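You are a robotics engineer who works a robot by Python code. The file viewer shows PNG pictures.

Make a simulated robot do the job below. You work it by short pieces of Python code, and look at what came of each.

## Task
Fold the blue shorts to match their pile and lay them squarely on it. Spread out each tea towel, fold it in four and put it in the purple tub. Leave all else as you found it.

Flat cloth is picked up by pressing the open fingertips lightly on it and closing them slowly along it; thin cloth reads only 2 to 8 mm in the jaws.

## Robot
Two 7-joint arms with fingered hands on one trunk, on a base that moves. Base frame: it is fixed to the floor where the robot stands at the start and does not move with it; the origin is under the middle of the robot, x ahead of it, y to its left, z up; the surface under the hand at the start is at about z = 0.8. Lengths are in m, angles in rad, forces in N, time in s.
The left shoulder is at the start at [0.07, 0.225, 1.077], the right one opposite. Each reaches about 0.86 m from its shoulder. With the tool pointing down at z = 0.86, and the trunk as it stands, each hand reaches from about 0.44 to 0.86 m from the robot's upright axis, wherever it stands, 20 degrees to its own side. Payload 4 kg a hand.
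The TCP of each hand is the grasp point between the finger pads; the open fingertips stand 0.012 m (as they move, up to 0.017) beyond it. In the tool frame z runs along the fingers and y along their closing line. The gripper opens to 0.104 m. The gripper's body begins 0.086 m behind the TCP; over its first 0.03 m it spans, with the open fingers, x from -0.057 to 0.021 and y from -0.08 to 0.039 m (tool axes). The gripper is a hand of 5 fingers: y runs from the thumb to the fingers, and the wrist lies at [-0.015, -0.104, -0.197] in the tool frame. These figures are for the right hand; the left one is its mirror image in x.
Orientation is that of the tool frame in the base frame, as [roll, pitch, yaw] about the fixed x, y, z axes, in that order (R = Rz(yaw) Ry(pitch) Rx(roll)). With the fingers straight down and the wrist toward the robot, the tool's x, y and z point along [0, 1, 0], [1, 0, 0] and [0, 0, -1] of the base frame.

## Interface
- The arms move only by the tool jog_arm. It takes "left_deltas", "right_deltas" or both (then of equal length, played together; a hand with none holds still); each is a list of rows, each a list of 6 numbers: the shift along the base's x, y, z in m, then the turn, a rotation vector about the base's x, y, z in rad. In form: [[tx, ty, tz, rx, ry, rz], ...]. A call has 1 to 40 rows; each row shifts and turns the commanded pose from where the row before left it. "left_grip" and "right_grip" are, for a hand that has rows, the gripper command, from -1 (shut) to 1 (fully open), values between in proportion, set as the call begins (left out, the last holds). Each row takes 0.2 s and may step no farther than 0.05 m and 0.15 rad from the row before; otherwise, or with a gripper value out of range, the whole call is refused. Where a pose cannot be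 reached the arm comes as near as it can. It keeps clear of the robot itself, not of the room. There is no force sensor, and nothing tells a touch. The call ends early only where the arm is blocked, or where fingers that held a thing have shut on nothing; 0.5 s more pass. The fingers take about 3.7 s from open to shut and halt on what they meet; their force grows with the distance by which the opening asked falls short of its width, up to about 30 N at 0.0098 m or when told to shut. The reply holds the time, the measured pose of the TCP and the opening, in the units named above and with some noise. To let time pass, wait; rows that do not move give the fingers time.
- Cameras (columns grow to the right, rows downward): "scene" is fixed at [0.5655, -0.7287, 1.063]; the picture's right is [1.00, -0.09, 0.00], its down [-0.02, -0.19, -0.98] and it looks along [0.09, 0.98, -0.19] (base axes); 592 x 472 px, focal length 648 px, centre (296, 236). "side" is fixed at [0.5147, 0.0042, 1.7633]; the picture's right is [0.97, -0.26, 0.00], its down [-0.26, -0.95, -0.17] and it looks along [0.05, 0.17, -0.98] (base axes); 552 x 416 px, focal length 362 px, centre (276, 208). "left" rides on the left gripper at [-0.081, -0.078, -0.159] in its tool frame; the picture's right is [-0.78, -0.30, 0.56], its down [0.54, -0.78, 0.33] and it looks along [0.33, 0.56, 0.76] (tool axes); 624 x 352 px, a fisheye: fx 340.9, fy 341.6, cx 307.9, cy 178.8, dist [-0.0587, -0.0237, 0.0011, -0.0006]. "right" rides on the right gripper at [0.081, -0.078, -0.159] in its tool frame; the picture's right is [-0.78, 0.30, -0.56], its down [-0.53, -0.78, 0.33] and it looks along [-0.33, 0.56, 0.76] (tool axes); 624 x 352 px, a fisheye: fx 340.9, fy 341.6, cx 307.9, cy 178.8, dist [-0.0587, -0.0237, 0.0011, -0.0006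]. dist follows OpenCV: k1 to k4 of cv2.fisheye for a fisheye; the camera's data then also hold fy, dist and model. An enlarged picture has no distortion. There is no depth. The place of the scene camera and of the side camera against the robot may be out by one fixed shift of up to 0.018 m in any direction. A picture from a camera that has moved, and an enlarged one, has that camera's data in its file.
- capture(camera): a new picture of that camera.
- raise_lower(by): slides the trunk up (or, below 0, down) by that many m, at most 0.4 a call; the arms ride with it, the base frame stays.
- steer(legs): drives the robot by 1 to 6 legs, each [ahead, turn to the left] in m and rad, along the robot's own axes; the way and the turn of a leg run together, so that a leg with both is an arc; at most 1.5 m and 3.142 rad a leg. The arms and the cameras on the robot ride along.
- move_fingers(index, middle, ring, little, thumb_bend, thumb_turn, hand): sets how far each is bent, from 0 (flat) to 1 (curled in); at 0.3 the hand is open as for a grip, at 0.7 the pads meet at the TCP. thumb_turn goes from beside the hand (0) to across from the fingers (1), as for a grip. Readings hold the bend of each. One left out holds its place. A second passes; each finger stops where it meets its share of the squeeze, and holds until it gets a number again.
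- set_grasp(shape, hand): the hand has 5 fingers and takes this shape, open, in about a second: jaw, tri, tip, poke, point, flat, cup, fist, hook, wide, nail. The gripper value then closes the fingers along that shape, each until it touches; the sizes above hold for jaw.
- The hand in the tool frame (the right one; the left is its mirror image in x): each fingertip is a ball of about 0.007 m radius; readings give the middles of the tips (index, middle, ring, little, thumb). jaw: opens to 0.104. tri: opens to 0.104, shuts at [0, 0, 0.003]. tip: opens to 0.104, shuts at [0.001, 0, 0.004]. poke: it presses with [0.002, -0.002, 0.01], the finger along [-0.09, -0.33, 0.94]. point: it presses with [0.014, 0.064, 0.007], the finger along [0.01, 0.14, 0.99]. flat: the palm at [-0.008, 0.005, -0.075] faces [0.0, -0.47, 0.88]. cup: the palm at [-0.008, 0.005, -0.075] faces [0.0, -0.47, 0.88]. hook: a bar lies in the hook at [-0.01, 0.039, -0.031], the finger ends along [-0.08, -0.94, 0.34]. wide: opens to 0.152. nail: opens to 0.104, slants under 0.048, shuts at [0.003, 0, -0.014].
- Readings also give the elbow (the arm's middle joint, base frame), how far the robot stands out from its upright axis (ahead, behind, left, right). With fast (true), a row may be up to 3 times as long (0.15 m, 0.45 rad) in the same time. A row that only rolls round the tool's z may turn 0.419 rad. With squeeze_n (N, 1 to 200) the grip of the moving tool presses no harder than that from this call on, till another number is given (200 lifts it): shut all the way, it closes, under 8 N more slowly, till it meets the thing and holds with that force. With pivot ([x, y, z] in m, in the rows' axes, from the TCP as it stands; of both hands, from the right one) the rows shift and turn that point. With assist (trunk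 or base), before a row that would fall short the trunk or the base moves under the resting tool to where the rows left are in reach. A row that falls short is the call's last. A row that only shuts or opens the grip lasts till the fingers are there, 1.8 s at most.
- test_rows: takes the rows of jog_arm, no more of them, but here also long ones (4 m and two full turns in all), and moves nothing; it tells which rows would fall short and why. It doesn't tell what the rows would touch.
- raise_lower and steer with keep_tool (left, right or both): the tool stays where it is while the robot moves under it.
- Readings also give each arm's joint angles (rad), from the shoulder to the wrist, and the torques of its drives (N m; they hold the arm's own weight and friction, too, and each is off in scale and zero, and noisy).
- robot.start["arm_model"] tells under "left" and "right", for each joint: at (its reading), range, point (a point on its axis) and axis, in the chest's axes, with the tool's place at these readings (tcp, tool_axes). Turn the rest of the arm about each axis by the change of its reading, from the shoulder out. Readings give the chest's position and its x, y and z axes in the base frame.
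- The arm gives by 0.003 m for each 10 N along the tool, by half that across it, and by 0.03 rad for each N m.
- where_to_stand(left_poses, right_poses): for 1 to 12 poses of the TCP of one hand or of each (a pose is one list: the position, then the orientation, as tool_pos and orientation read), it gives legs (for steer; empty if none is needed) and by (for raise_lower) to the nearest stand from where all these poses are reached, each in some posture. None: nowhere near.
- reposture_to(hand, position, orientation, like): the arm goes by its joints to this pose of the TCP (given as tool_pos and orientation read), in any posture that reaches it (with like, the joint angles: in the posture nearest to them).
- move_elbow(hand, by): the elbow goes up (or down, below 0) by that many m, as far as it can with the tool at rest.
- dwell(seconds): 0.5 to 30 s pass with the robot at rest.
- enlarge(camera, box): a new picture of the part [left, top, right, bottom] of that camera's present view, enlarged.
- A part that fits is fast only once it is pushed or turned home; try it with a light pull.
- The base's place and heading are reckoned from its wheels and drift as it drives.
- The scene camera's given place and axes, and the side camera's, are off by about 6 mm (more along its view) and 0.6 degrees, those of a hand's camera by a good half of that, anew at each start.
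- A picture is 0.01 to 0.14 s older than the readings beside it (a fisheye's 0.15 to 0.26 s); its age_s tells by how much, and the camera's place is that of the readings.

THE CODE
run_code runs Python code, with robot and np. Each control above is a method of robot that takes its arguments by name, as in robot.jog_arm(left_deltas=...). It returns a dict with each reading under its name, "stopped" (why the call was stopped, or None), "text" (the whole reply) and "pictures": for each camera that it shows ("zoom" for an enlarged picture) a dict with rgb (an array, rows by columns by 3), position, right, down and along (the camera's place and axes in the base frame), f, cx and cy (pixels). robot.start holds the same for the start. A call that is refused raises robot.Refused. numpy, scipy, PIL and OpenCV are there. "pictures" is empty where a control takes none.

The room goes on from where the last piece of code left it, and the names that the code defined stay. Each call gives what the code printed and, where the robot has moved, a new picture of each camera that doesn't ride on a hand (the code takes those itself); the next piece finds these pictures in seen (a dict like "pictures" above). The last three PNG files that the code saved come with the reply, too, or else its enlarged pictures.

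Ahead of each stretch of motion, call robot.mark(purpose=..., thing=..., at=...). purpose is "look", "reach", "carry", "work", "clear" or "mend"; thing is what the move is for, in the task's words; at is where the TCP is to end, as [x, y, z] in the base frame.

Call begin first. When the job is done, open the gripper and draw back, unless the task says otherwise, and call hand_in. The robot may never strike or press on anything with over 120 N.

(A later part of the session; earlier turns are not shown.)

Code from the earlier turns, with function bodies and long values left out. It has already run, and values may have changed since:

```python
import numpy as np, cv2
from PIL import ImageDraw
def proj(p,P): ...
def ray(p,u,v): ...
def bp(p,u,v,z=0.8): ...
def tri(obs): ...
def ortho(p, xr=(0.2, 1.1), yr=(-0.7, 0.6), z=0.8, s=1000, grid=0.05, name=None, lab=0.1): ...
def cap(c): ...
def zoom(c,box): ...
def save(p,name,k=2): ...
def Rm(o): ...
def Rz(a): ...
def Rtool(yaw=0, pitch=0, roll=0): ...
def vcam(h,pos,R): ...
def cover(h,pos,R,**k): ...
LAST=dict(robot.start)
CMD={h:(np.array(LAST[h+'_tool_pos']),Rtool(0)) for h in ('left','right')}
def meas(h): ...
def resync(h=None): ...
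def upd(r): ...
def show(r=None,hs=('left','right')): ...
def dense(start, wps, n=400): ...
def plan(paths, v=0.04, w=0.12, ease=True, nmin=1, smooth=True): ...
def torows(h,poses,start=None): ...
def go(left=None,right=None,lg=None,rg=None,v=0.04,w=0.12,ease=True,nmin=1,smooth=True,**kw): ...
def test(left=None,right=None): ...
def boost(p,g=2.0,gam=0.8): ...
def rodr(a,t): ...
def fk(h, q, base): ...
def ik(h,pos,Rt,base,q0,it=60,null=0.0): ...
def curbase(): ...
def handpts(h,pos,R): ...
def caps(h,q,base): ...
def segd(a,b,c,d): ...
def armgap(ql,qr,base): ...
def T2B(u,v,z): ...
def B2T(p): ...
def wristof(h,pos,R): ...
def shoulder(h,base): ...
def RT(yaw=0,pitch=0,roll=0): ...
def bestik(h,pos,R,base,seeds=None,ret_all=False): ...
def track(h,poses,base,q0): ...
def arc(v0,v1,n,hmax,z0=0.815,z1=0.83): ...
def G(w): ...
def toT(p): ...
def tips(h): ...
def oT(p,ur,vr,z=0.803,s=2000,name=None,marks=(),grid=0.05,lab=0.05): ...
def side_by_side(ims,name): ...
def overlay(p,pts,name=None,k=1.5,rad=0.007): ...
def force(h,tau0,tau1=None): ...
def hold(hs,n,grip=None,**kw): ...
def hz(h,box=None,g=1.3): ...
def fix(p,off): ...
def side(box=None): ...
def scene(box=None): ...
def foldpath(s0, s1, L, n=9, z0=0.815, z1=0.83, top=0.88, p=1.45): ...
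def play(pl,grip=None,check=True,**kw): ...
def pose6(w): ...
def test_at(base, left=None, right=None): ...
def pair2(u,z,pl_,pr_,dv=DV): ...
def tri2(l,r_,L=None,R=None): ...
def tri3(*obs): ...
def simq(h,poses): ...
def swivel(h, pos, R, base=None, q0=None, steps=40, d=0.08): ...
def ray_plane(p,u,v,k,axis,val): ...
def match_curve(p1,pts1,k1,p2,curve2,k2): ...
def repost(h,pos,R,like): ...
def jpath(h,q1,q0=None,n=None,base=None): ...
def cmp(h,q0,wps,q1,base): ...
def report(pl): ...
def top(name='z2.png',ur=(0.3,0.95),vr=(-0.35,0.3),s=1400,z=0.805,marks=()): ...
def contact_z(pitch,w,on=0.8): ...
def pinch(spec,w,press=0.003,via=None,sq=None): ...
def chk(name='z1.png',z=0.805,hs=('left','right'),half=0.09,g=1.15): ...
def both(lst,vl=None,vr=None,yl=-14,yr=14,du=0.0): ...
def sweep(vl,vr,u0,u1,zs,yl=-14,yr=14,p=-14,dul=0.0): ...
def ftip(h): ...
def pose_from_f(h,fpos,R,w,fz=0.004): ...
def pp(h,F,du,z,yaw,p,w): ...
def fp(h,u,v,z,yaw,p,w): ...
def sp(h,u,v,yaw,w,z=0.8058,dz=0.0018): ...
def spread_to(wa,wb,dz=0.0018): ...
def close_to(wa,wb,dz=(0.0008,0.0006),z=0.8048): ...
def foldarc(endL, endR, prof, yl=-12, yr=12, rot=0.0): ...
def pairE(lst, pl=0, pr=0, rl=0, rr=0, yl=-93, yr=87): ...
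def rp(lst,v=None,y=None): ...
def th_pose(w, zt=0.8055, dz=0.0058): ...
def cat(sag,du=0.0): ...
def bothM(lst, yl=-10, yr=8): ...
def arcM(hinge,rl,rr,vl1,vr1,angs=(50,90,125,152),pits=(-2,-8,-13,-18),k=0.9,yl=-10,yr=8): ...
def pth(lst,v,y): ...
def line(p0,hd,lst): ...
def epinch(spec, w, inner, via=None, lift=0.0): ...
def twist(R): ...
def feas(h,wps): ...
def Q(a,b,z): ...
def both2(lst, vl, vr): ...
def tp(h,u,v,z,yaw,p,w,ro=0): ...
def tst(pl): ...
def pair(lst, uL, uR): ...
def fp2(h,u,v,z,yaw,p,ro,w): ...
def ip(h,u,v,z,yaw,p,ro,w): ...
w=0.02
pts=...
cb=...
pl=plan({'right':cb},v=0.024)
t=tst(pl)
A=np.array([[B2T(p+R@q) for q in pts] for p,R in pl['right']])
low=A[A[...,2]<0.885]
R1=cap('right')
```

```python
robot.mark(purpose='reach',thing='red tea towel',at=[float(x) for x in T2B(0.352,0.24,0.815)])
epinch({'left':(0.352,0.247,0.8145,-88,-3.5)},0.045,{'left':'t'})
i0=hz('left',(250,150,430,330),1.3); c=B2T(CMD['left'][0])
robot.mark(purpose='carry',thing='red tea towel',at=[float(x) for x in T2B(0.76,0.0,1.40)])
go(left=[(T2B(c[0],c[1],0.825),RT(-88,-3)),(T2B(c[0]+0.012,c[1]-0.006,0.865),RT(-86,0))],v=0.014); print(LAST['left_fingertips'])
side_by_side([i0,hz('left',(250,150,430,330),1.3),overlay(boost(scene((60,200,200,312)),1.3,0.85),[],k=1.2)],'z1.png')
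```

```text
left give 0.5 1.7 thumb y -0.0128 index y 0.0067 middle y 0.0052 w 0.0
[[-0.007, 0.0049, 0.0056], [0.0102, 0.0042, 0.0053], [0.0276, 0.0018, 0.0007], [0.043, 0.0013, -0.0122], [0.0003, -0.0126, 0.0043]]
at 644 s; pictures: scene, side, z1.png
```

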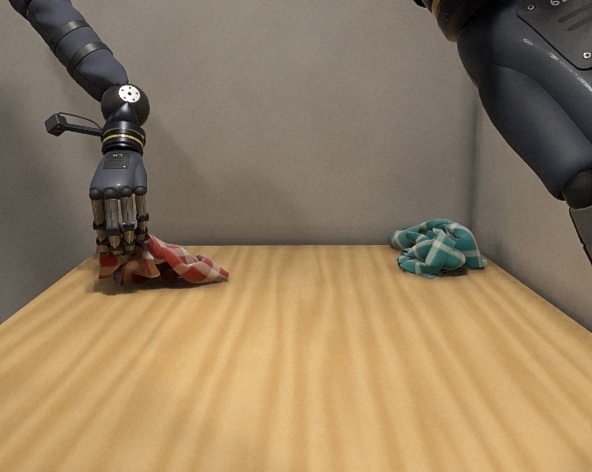

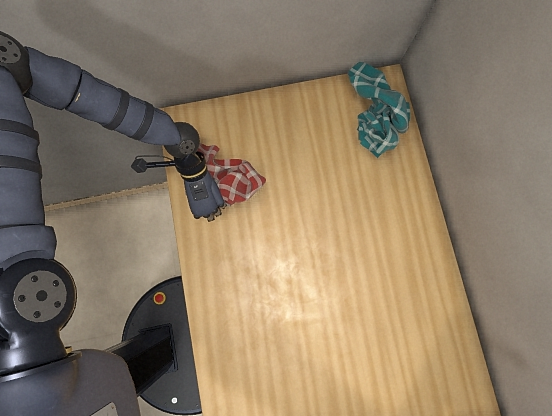

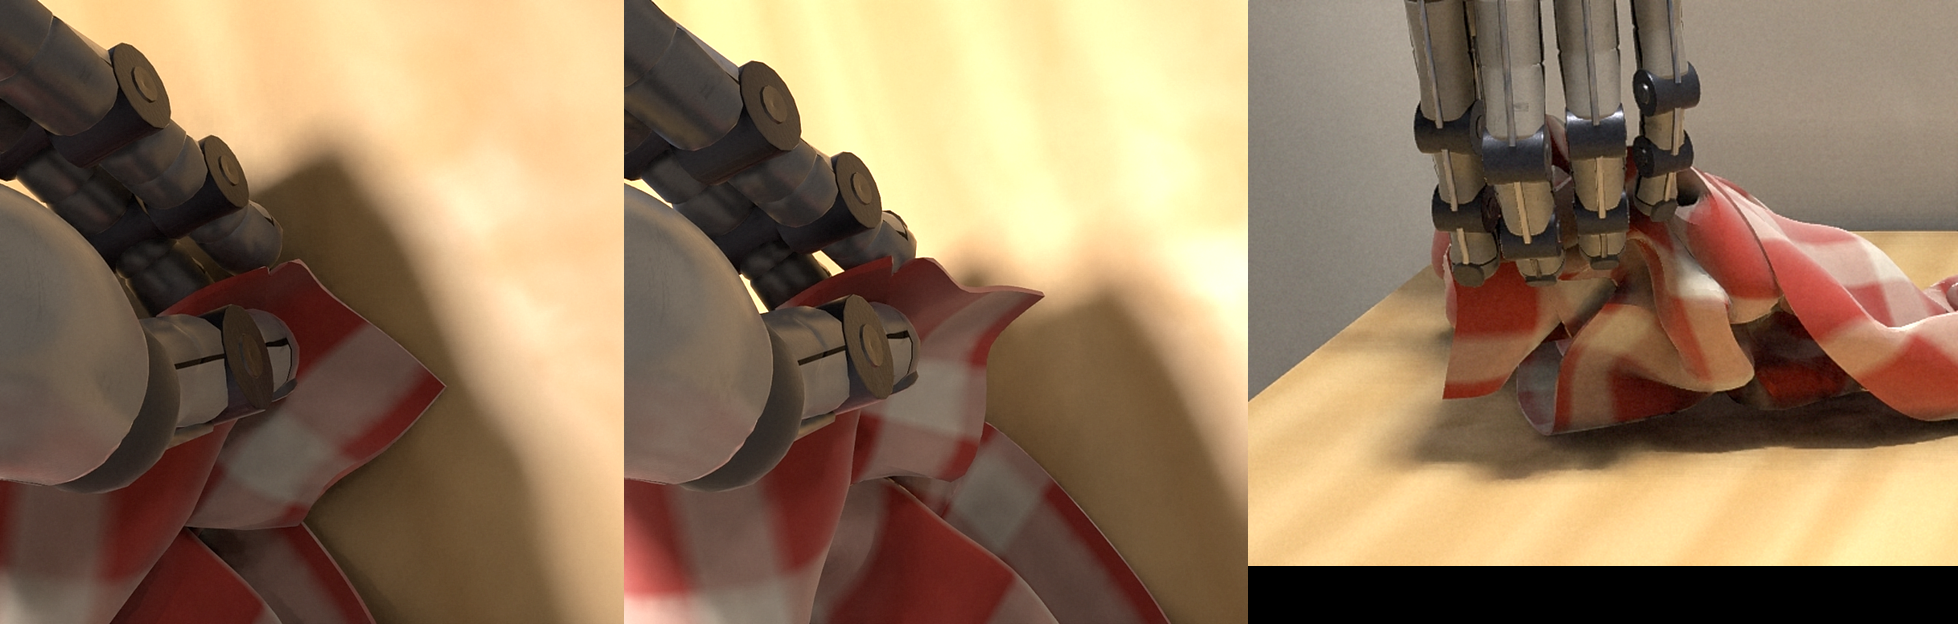

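```python
import inspect, time
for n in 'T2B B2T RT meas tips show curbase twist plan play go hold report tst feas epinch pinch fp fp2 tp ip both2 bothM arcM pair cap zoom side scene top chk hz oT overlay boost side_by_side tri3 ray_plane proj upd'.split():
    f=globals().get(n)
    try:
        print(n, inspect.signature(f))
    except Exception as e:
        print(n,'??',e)
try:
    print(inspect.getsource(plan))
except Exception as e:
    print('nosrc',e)
show()
print(CMD)
print(G)
```

```text
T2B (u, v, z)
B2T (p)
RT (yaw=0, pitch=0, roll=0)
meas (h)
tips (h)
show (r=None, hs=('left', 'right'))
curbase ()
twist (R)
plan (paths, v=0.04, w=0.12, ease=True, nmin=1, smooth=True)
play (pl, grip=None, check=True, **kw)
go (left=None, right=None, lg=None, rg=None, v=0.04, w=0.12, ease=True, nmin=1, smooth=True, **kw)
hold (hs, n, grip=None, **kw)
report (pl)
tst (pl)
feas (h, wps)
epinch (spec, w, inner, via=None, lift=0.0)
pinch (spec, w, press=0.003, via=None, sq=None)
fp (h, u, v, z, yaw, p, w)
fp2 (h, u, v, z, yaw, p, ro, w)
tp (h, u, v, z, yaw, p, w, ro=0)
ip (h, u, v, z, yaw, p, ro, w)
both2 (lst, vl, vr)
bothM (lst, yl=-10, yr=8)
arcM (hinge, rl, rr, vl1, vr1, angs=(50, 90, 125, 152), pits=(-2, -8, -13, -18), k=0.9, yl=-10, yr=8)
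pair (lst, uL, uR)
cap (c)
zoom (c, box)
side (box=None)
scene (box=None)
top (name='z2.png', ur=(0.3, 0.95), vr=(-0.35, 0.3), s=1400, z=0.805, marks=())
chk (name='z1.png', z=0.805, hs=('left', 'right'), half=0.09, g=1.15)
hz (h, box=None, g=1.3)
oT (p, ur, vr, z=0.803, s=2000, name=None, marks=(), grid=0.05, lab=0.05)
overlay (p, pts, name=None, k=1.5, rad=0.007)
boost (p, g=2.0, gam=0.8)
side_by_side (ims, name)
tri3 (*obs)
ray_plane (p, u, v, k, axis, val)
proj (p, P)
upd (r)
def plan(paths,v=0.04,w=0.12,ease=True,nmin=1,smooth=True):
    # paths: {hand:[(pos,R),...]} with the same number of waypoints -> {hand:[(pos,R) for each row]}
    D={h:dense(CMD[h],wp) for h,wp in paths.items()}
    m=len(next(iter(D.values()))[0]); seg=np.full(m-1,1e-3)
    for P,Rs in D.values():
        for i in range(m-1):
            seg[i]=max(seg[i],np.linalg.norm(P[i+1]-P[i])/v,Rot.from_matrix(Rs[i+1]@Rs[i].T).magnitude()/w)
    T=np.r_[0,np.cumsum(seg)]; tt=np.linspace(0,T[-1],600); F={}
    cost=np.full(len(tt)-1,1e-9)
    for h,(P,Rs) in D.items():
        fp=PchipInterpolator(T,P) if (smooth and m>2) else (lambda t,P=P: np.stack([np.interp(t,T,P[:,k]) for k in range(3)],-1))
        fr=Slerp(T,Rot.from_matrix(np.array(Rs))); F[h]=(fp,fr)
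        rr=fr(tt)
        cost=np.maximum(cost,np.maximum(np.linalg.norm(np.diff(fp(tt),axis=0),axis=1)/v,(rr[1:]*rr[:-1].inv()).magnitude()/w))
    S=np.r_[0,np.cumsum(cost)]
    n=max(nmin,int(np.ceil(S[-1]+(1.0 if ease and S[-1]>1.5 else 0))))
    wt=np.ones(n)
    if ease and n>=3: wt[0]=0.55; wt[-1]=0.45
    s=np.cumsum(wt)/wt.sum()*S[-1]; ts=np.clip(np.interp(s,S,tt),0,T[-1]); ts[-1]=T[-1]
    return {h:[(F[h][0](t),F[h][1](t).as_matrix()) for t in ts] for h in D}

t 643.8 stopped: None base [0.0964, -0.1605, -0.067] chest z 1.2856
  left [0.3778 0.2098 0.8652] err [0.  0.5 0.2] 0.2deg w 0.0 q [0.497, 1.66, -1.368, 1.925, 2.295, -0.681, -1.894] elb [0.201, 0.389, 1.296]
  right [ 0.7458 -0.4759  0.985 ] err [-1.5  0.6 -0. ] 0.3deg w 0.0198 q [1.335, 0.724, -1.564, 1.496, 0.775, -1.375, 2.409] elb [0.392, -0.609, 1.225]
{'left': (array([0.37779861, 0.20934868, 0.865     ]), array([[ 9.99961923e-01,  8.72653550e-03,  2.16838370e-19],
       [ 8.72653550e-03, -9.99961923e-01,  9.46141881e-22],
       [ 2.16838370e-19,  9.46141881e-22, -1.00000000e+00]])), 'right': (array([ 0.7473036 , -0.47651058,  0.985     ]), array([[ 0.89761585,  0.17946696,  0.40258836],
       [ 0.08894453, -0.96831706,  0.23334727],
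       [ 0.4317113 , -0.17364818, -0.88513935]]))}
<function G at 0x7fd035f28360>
at 644 s; pictures: none, as the robot has not moved
```

```python
a=side(); b=scene()
side_by_side([overlay(a,[],k=1.6),overlay(b,[],k=1.4)],'z1.png')
top('z2.png',ur=(0.25,1.0),vr=(-0.35,0.6),s=1100)
hz('left').save('z3.png')
```

```text
at 644 s; pictures: z1.png, z2.png, z3.png
```

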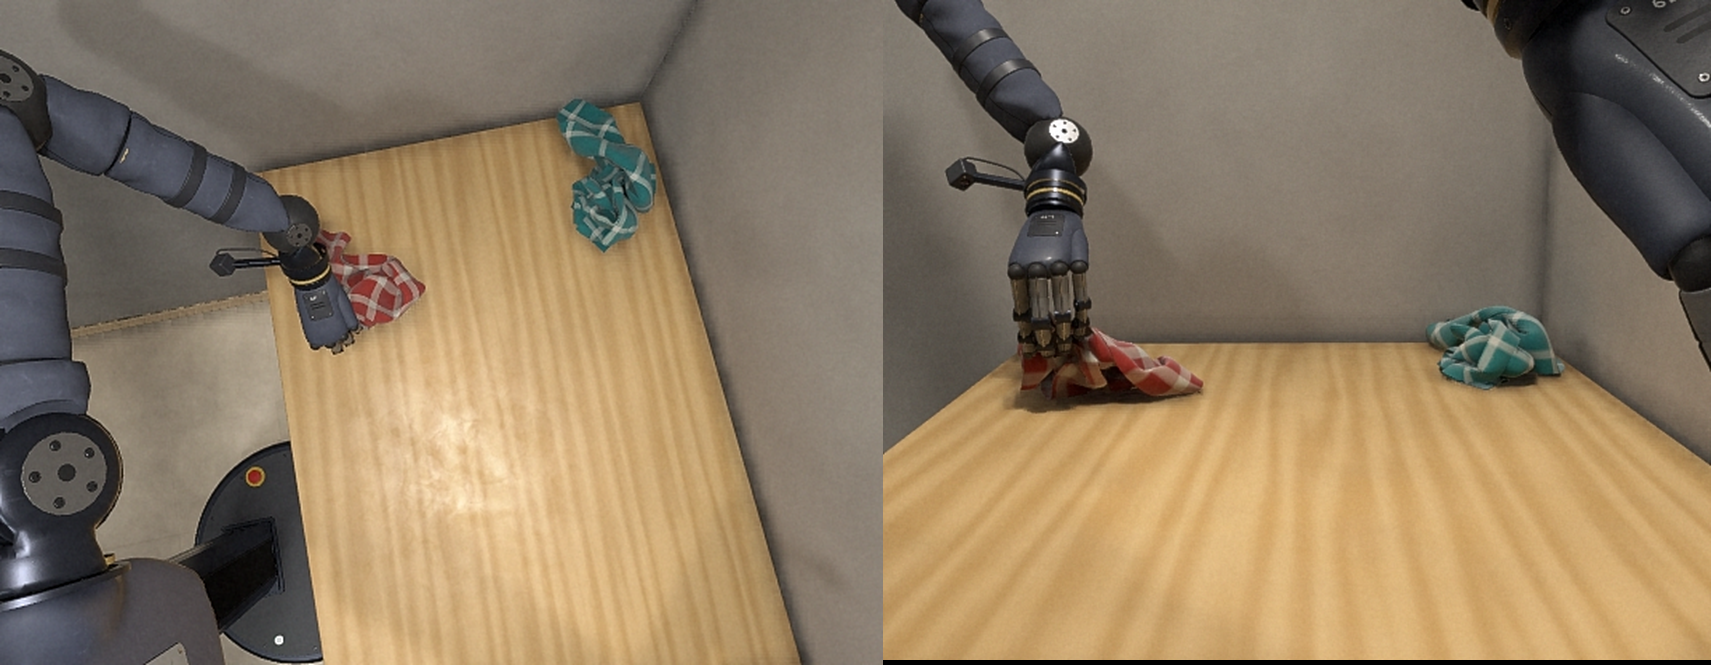

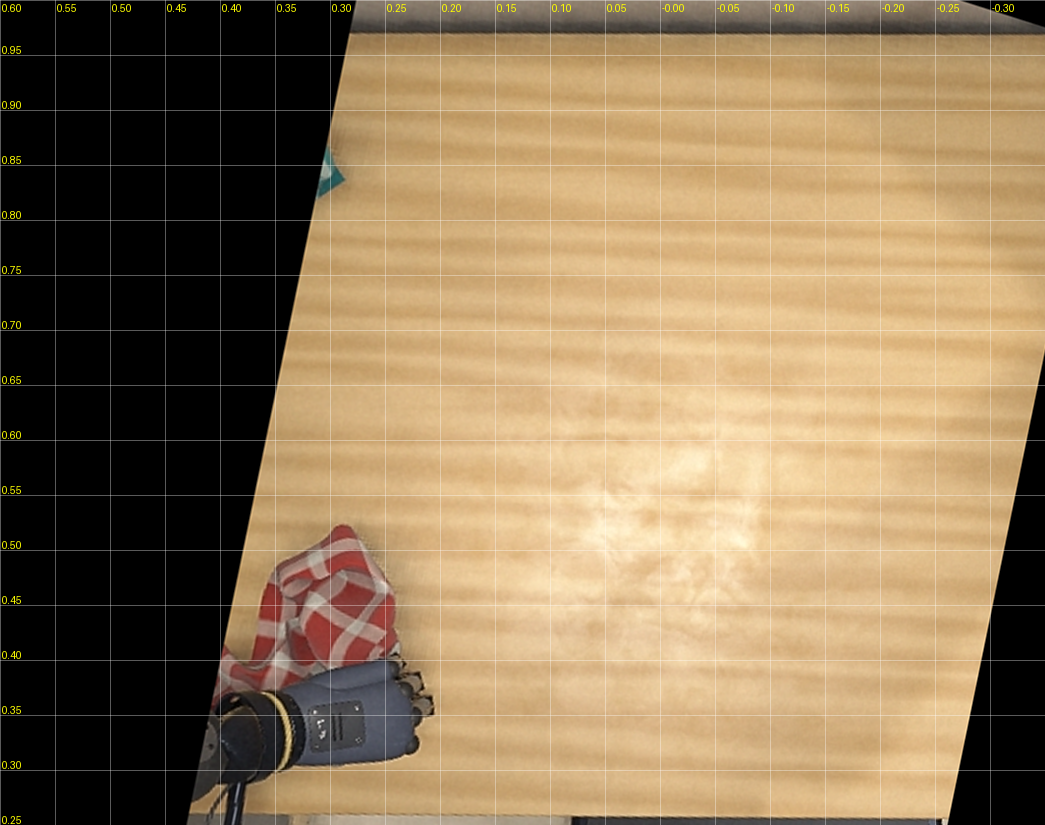

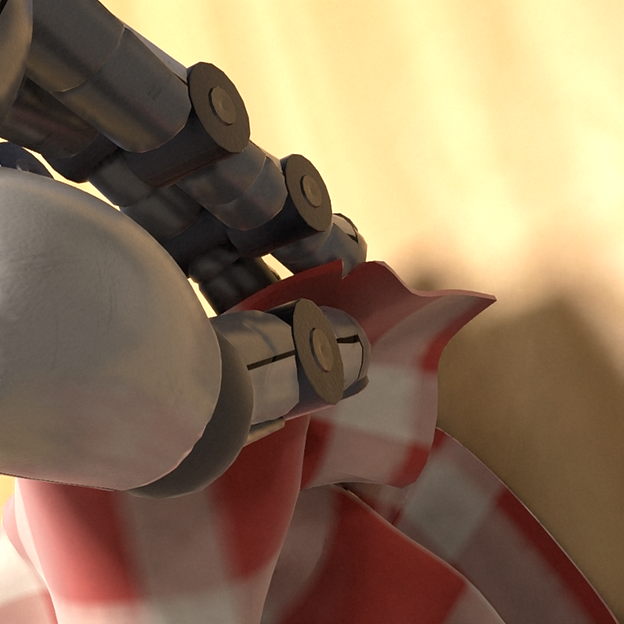

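```python
L=[(T2B(0.46,0.21,0.96),RT(-70,5,3)),(T2B(0.60,0.14,1.12),RT(-38,18,0)),(T2B(0.71,0.05,1.29),RT(-8,30,-8)),(T2B(0.76,0.0,1.40),RT(8,36,-14))]
Rr=[(T2B(0.75,-0.41,1.0),RT(-72,-8,30)),(T2B(0.70,-0.35,1.01),RT(-65,-5,38)),(T2B(0.64,-0.28,1.01),RT(-56,-2,48)),(T2B(0.60,-0.22,1.01),RT(-50,0,55))]
pl=plan({'left':L,'right':Rr},v=0.04,w=0.12); report(pl); print(tst(pl)); print(twist(L[-1][1]))
```

```text
left 19 rows; ikerr 0.0001 elbow end [0.46 0.24 1.28] minz 1.23 max v 0.4 wrist minz 1.08 q end [ 1.52  0.6  -0.81  1.78  0.61 -1.45  0.97] margin [1.45 0.86 1.22 0.41 0.53 0.55 1.16] max step 0.3
right 19 rows; ikerr 0.0003 elbow end [ 0.43 -0.56  1.16] minz 1.16 max v -0.56 wrist minz 1.11 q end [ 1.13  0.62 -1.79  2.24 -0.09 -1.67  2.94] margin [1.63 1.02 0.77 0.27 2.1  0.34 0.06] max step 0.07
span [0.438 0.772] gap 0.289
every row is in reach
left fingertips at the last pose, as now bent (base frame): [[0.764, -0.053, 1.4], [0.765, -0.036, 1.396], [0.762, -0.019, 1.395], [0.755, -0.001, 1.402], [0.751, -0.047, 1.39]]
right fingertips at the last pose, as now bent (base frame):
3.4307788737770597
at 644 s; pictures: scene, side
```

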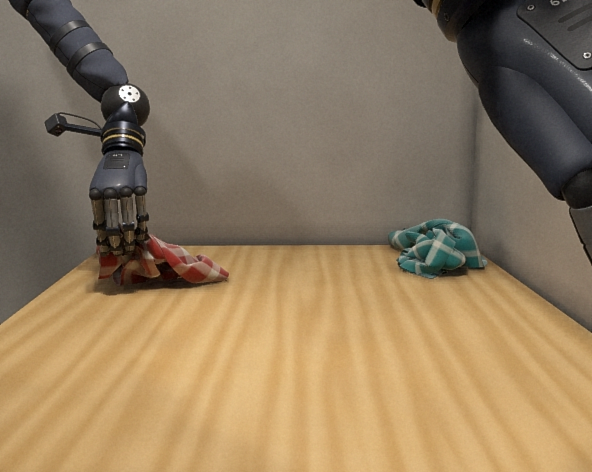

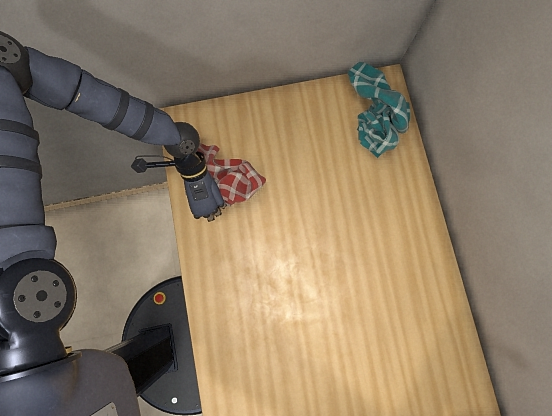

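```python
robot.mark(purpose='carry',thing='red tea towel',at=list(T2B(0.76,0.0,1.40)))
Rr=[(T2B(0.75,-0.41,1.0),RT(-72,-8,30)),(T2B(0.70,-0.35,1.01),RT(-65,-5,38)),(T2B(0.65,-0.28,1.01),RT(-56,-2,46)),(T2B(0.61,-0.22,1.01),RT(-50,0,51))]
pl=plan({'left':L,'right':Rr},v=0.04,w=0.12)
r=play(pl,{'right':G(0.055)}); show(r)
upd(robot.dwell(seconds=1.0))
a=side(); b=scene(); c=cap('right')
side_by_side([overlay(a,[],k=1.5),overlay(boost(b,1.2),[],k=1.5)],'z1.png')
overlay(boost(c,1.3),[],'z2.png',k=2)
hz('left').save('z3.png')
```

```text
t 648.1 stopped: None base [0.0964, -0.1605, -0.067] chest z 1.2841
  left [ 0.7576 -0.046   1.4001] err [-1.   0.4  0.1] 0.4deg w 0.0 q [1.564, 0.635, -0.88, 1.782, 0.649, -1.424, 1.014] elb [0.467, 0.225, 1.295]
  right [ 0.5942 -0.2558  1.0109] err [-1.2  1.   0.9] 0.1deg w 0.0532 q [0.892, 0.611, -1.477, 2.222, -0.099, -1.663, 2.642] elb [0.361, -0.576, 1.109]
at 652 s; pictures: scene, side, z1.png, z2.png, z3.png
```

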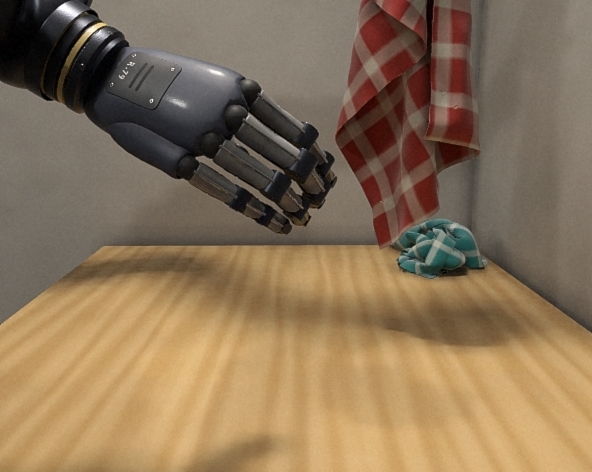

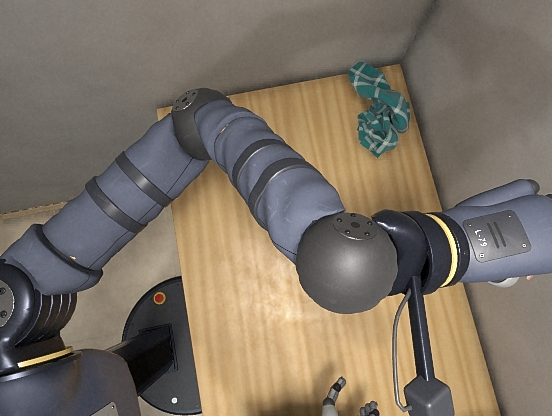

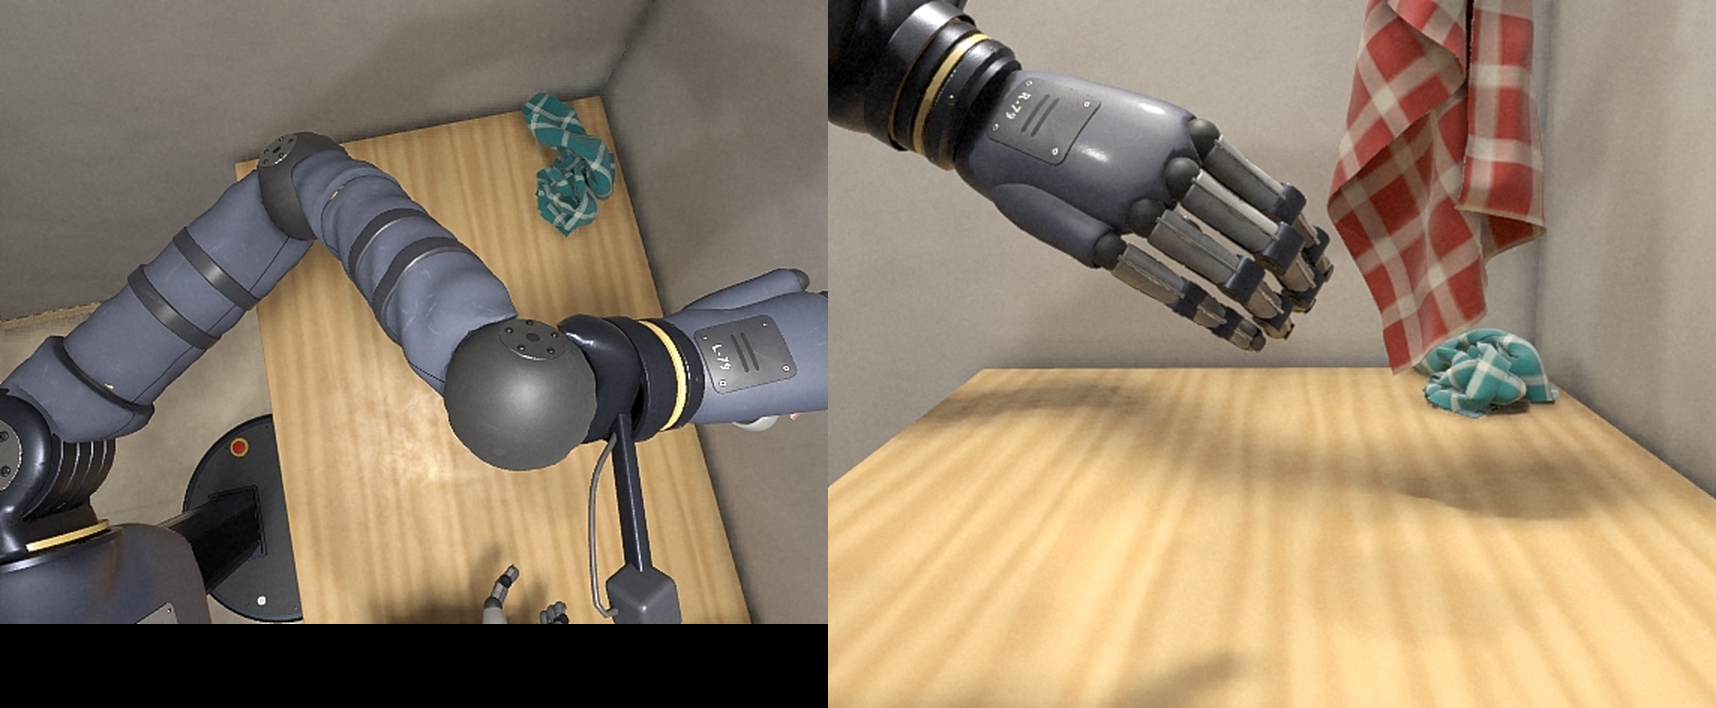

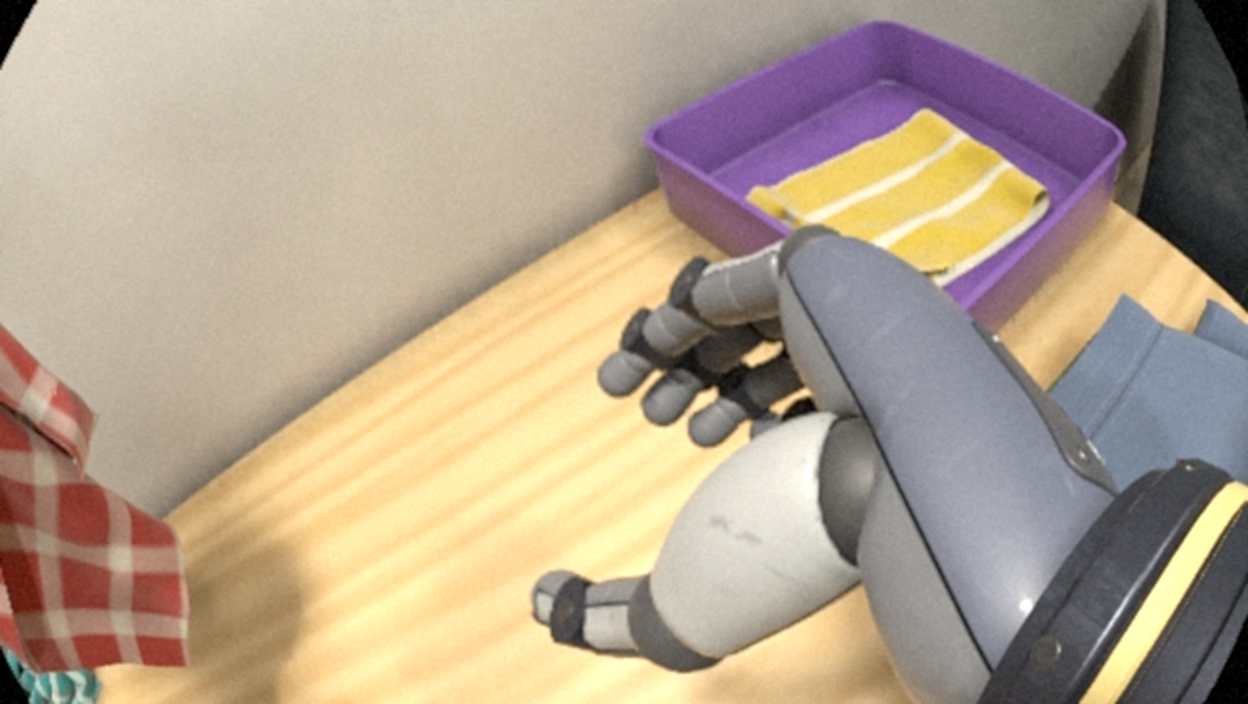

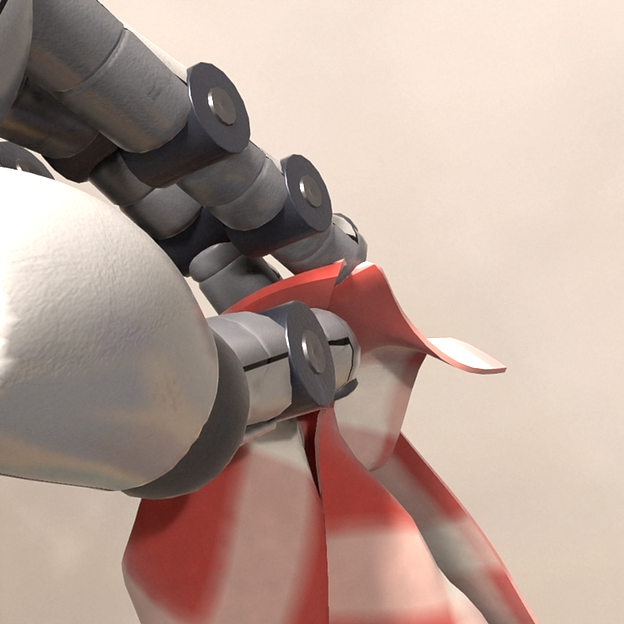

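```python
b=scene((290,0,540,270)); c=zoom('right',(0,140,200,352)); l=cap('left'); l2=zoom('left',(250,120,620,352))
B0,C0,L0=b,c,l
side_by_side([overlay(boost(b,1.4),[],k=1.8),overlay(boost(c,1.3),[],k=1.4)],'z1.png')
overlay(boost(l,1.2),[],'z2.png',k=2)
print(b['rgb'].shape,c['rgb'].shape)
```

```text
(472, 592, 3) (624, 624, 3)
at 653 s; pictures: z1.png, z2.png
```

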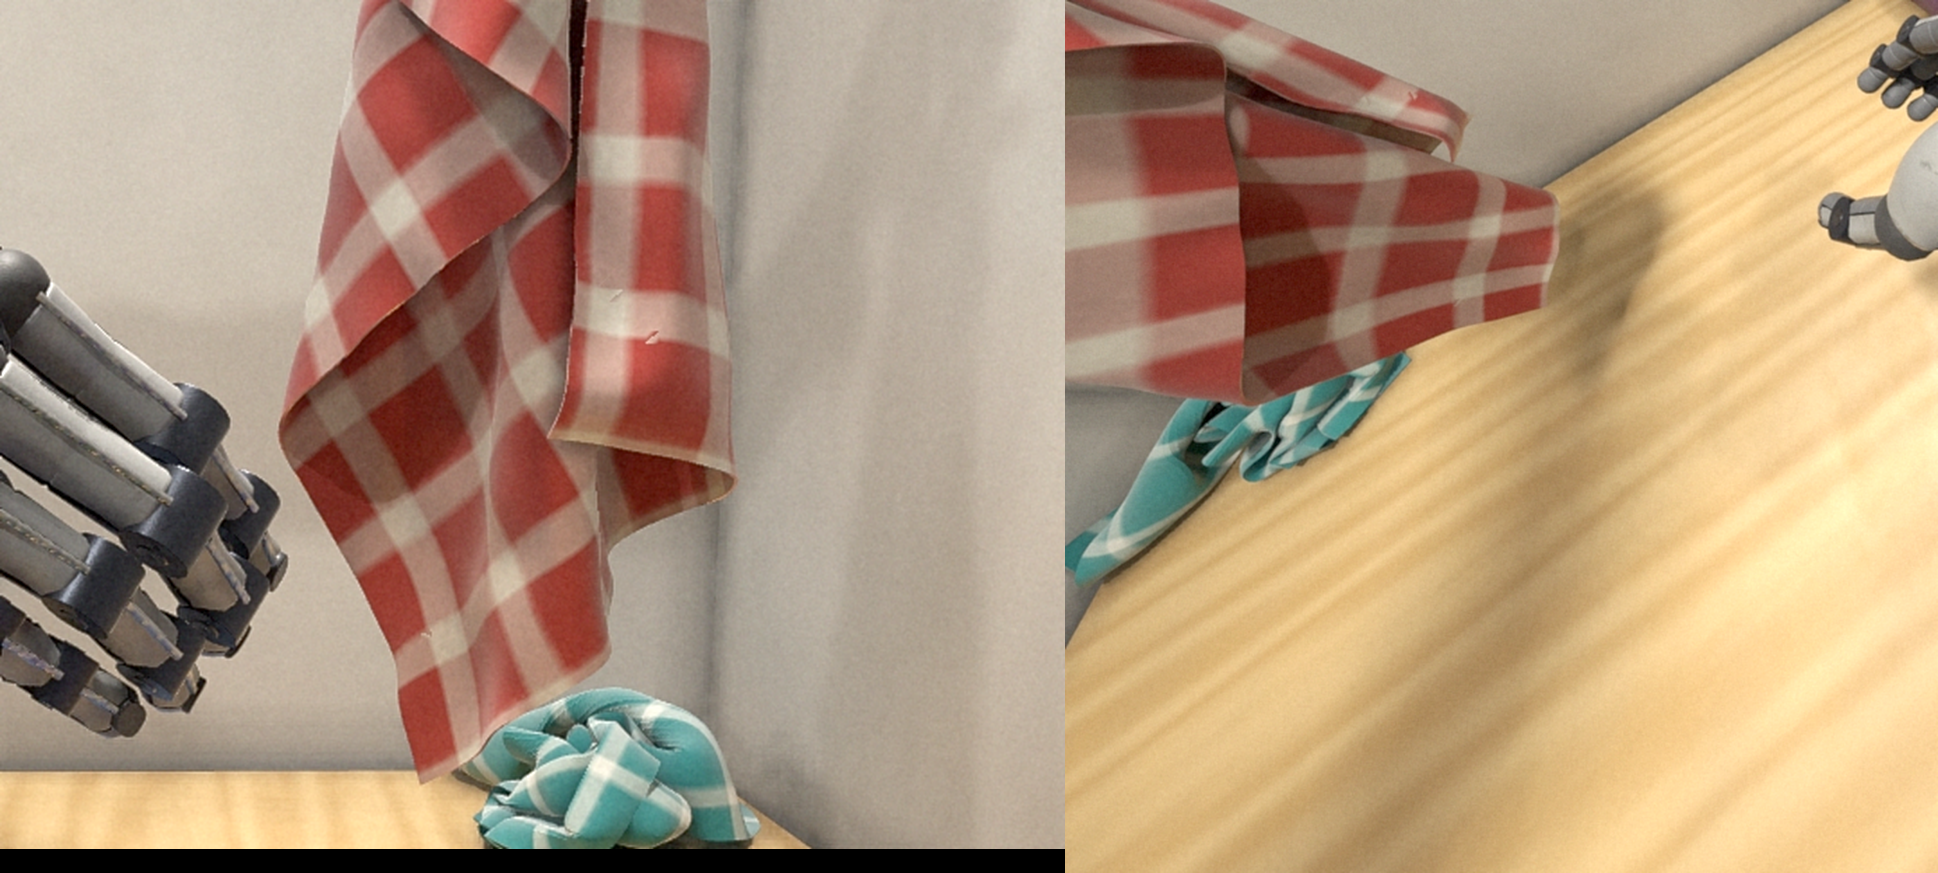

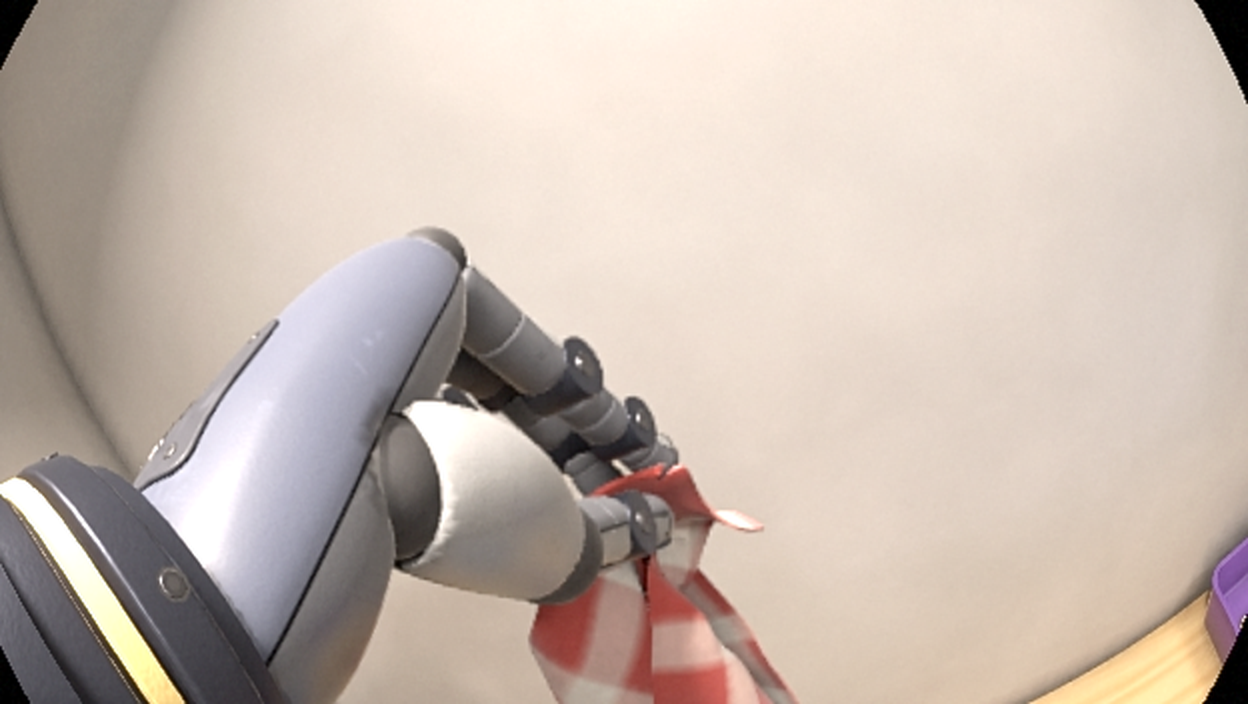

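```python
print('C3',tri3((B0,420,783,1.8),(C0,1543-1065,305,1.4)))
print('C2',tri3((B0,552,432,1.8),(C0,1452-1065,160,1.4)))
print('bend',tri3((B0,735,478,1.8),(C0,1467-1065,113,1.4)))
print('mark',tri3((B0,652,338,1.8),(C0,1413-1065,95,1.4)))
print('mark2',tri3((B0,615,295,1.8),(C0,1372-1065,98,1.4)))
print('mark3',tri3((B0,428,634,1.8),(C0,1458-1065,302,1.4)))
print('left bend',tri3((B0,280,435,1.8),(C0,1243-1065,403,1.4)))
print('up bend',tri3((B0,570,160,1.8),(C0,1225-1065,55,1.4)))
print('low bend',tri3((B0,608,655,1.8),(C0,1558-1065,200,1.4)))
b=scene((400,80,500,180)); c=zoom('right',(0,170,80,250))
B1,C1=b,c
side_by_side([overlay(boost(b,1.4),[],k=1.6),overlay(boost(c,1.3),[],k=1.3)],'z1.png')
```

```text
C3 (array([0.724, 0.052, 0.902]), array([0.001, 0.001]))
C2 (array([ 0.755, -0.008,  1.034]), array([0.0007, 0.0007]))
bend (array([0.824, 0.007, 1.019]), array([0.0018, 0.0018]))
mark (array([ 0.786, -0.012,  1.065]), array([0.0001, 0.0001]))
mark2 (array([ 0.774, -0.008,  1.079]), array([0.0001, 0.0001]))
mark3 (array([0.726, 0.064, 0.956]), array([0.0006, 0.0006]))
left bend (array([0.67 , 0.069, 1.03 ]), array([0.0003, 0.0003]))
up bend (array([ 0.759, -0.008,  1.125]), array([0.0028, 0.0028]))
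low bend (array([0.775, 0.   , 0.952]), array([0.0068, 0.0068]))
at 653 s; pictures: z1.png
```

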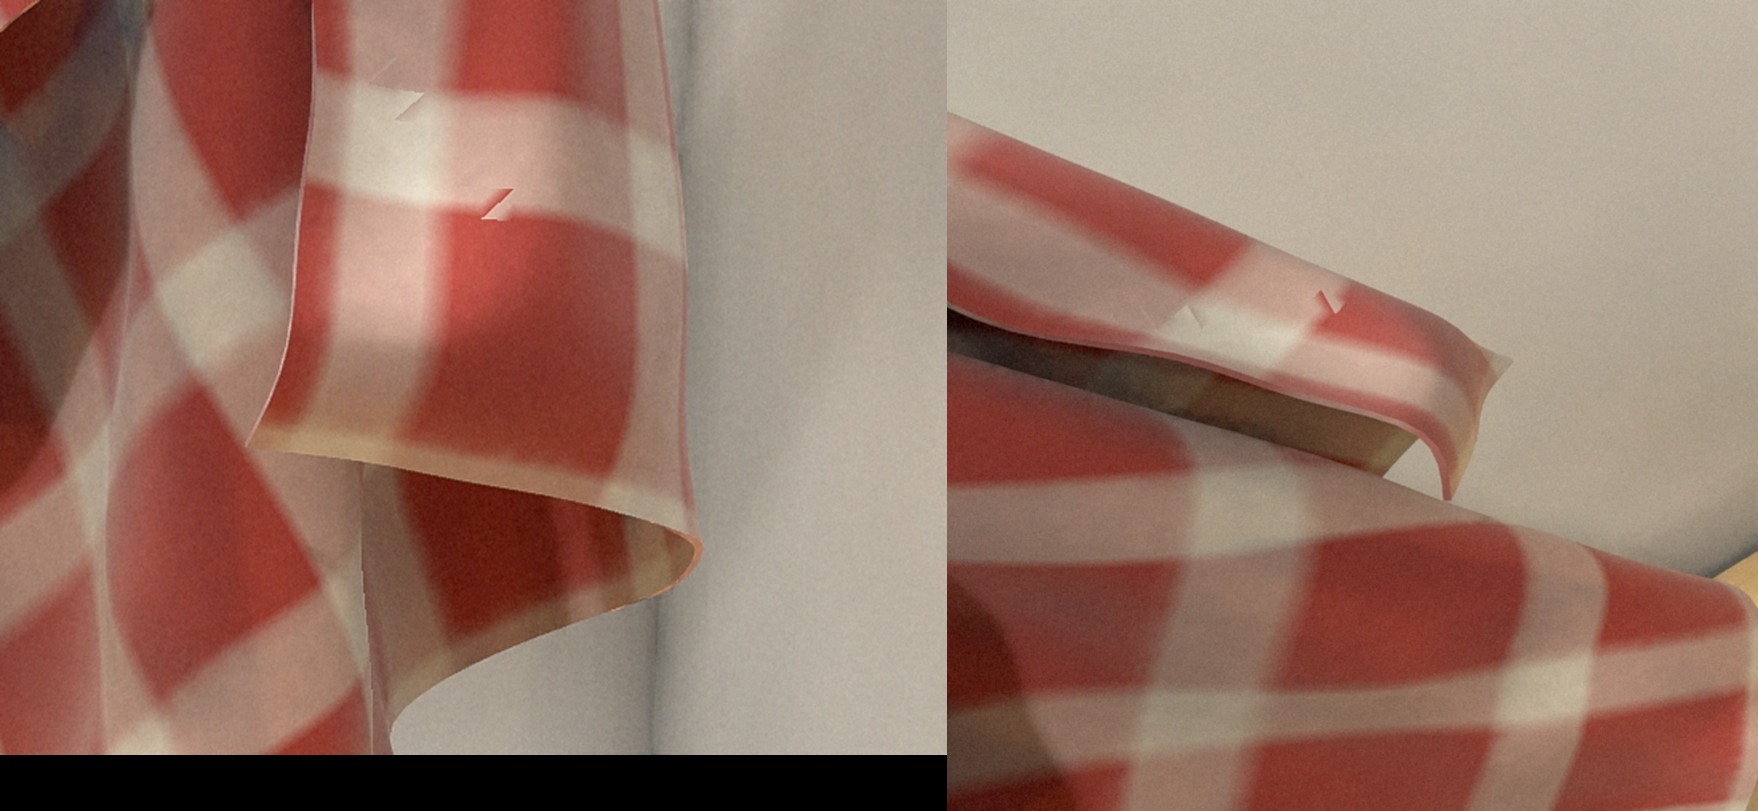

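```python
print('C2',tri3((B1,248,445,1.6),(C1,1448-947,498,1.3)))
print('mark',tri3((B1,498,204,1.6),(C1,1328-947,302,1.3)))
print('mark2',tri3((B1,410,106,1.6),(C1,1194-947,317,1.3)))
print('edge1',tri3((B1,304,182,1.6),(C1,1262-947,384,1.3)))
print('edge2',tri3((B1,314,70,1.6),(C1,1130-947,350,1.3)))
print('cam',B2T(np.array(C1['position'])))
for hd in (10,15,20,25):
  for ro in (50,55,60):
    pre=tp('right',0.725,-0.005,1.062,hd-90,0,0.055,ro); g=tp('right',0.772,0.0,1.055,hd-90,0,0.055,ro)
    e,m,q=feas('right',[pre,g]); print(hd,ro,round(e,4),round(m,2),q.round(2),B2T(g[0]).round(3))
```

```text
C2 (array([ 0.754, -0.008,  1.032]), array([0.0002, 0.0002]))
mark (array([ 0.787, -0.012,  1.065]), array([0.0002, 0.0002]))
mark2 (array([ 0.776, -0.005,  1.079]), array([0.0002, 0.0002]))
edge1 (array([ 0.76 , -0.01 ,  1.068]), array([0.0003, 0.0003]))
edge2 (array([ 0.762, -0.004,  1.084]), array([0.0003, 0.0003]))
cam [ 0.50293125 -0.20628154  1.1742    ]
10 50 0.0002 0.0 [ 1.19 -0.4  -1.34  0.78  0.03 -1.72  2.75] [ 0.776 -0.034  1.057]
10 55 0.0003 0.01 [ 1.12 -0.39 -1.29  0.83 -0.13 -1.71  2.78] [ 0.776 -0.034  1.057]
10 60 0.0002 0.02 [ 1.09 -0.38 -1.32  0.85 -0.2  -1.7   2.85] [ 0.775 -0.034  1.056]
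15 50 0.0002 0.04 [ 1.15 -0.34 -1.28  0.89 -0.04 -1.69  2.67] [ 0.779 -0.034  1.057]
15 55 0.0003 0.06 [ 1.11 -0.32 -1.31  0.94 -0.12 -1.67  2.74] [ 0.779 -0.034  1.057]
15 60 0.0002 0.07 [ 1.08 -0.31 -1.33  0.96 -0.19 -1.66  2.81] [ 0.778 -0.034  1.056]
20 50 0.0002 0.08 [ 1.14 -0.28 -1.3   0.98 -0.02 -1.64  2.63] [ 0.782 -0.033  1.057]
20 55 0.0001 0.1 [ 1.11 -0.26 -1.32  1.02 -0.1  -1.63  2.7 ] [ 0.781 -0.033  1.057]
20 60 0.0001 0.12 [ 1.08 -0.24 -1.35  1.05 -0.17 -1.61  2.78] [ 0.781 -0.033  1.056]
25 50 0.0001 0.13 [ 1.14 -0.22 -1.31  1.06 -0.   -1.59  2.59] [ 0.784 -0.032  1.057]
25 55 0.0001 0.15 [ 1.11 -0.2  -1.33  1.1  -0.07 -1.57  2.66] [ 0.784 -0.032  1.057]
25 60 0.0001 0.16 [ 1.08 -0.18 -1.36  1.13 -0.15 -1.54  2.74] [ 0.784 -0.032  1.056]
at 653 s; pictures: none, as the robot has not moved
```

```python
robot.mark(purpose='reach',thing='red tea towel, hanging corner',at=list(T2B(0.78,-0.03,1.056)))
pre=tp('right',0.728,-0.006,1.064,-70,0,0.055,58)
mid=(T2B(0.68,-0.11,1.045),RT(-60,0,55))
pl=plan({'right':[mid,pre]},v=0.035); report(pl)
r=play(pl); show(r,('right',))
b=scene((350,60,510,200)); c=zoom('right',(170,160,360,350))
B1,C1=b,c
side_by_side([overlay(boost(b,1.4),tips('right'),k=1.6),overlay(boost(c,1.3),tips('right'),k=1.3)],'z1.png')
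```

```text
right 8 rows; ikerr 0.0 elbow end [ 0.46 -0.3   1.13] minz 1.1 max v -0.3 wrist minz 1.13 q end [ 1.06 -0.19 -1.36  1.27 -0.15 -1.78  2.75] margin [1.91 0.22 1.1  0.34 2.71 0.19 0.25] max step 0.19
t 655.0 stopped: None base [0.0964, -0.1605, -0.067] chest z 1.2857
  right [ 0.7319 -0.0827  1.0664] err [-1.7  1.5  0.8] 0.2deg w 0.0532 q [1.105, -0.178, -1.419, 1.278, -0.075, -1.784, 2.8] elb [0.445, -0.33, 1.144]
at 656 s; pictures: scene, side, z1.png
```

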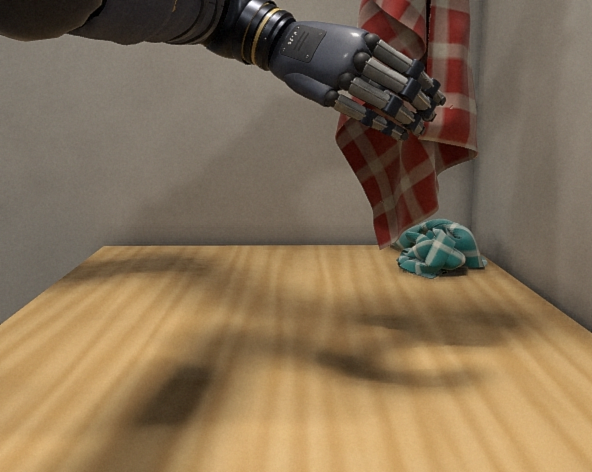

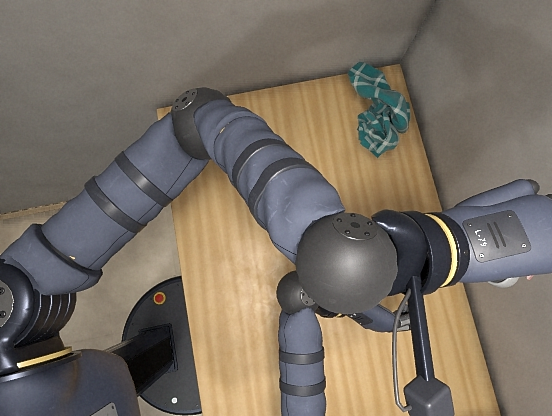

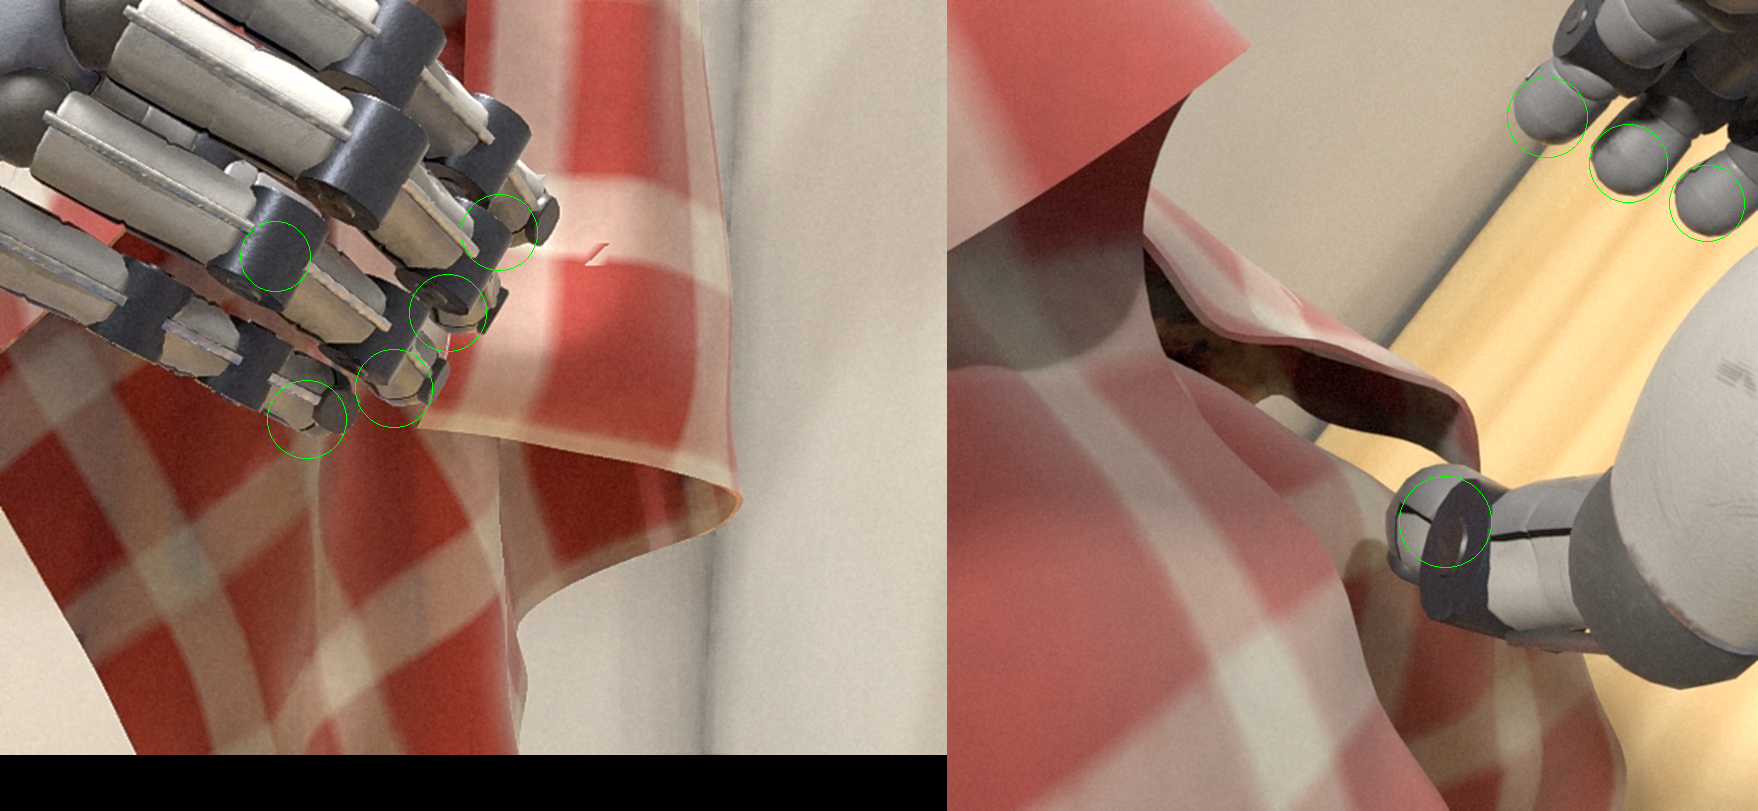

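```python
print('mark',tri3((B1,597,254,1.6),(C1,1297-947,298,1.3)))
pts=[T2B(0.745,-0.002,1.06),T2B(0.76,0.0,1.057),T2B(0.774,0.0,1.055)]
im=overlay(boost(C1,1.5),pts,k=1.6); d=ImageDraw.Draw(im)
for P in [(0.754,-0.008,1.032),(0.76,-0.01,1.068),(0.762,-0.004,1.084),(0.787,-0.012,1.065),(0.824,0.007,1.019)]:
    x,y=proj(C1,T2B(*P))*1.6; d.ellipse([x-4,y-4,x+4,y+4],fill=(0,0,255))
im.save('z1.png')
```

```text
mark (array([ 0.783, -0.02 ,  1.064]), array([0.0026, 0.0026]))
at 656 s; pictures: z1.png
```

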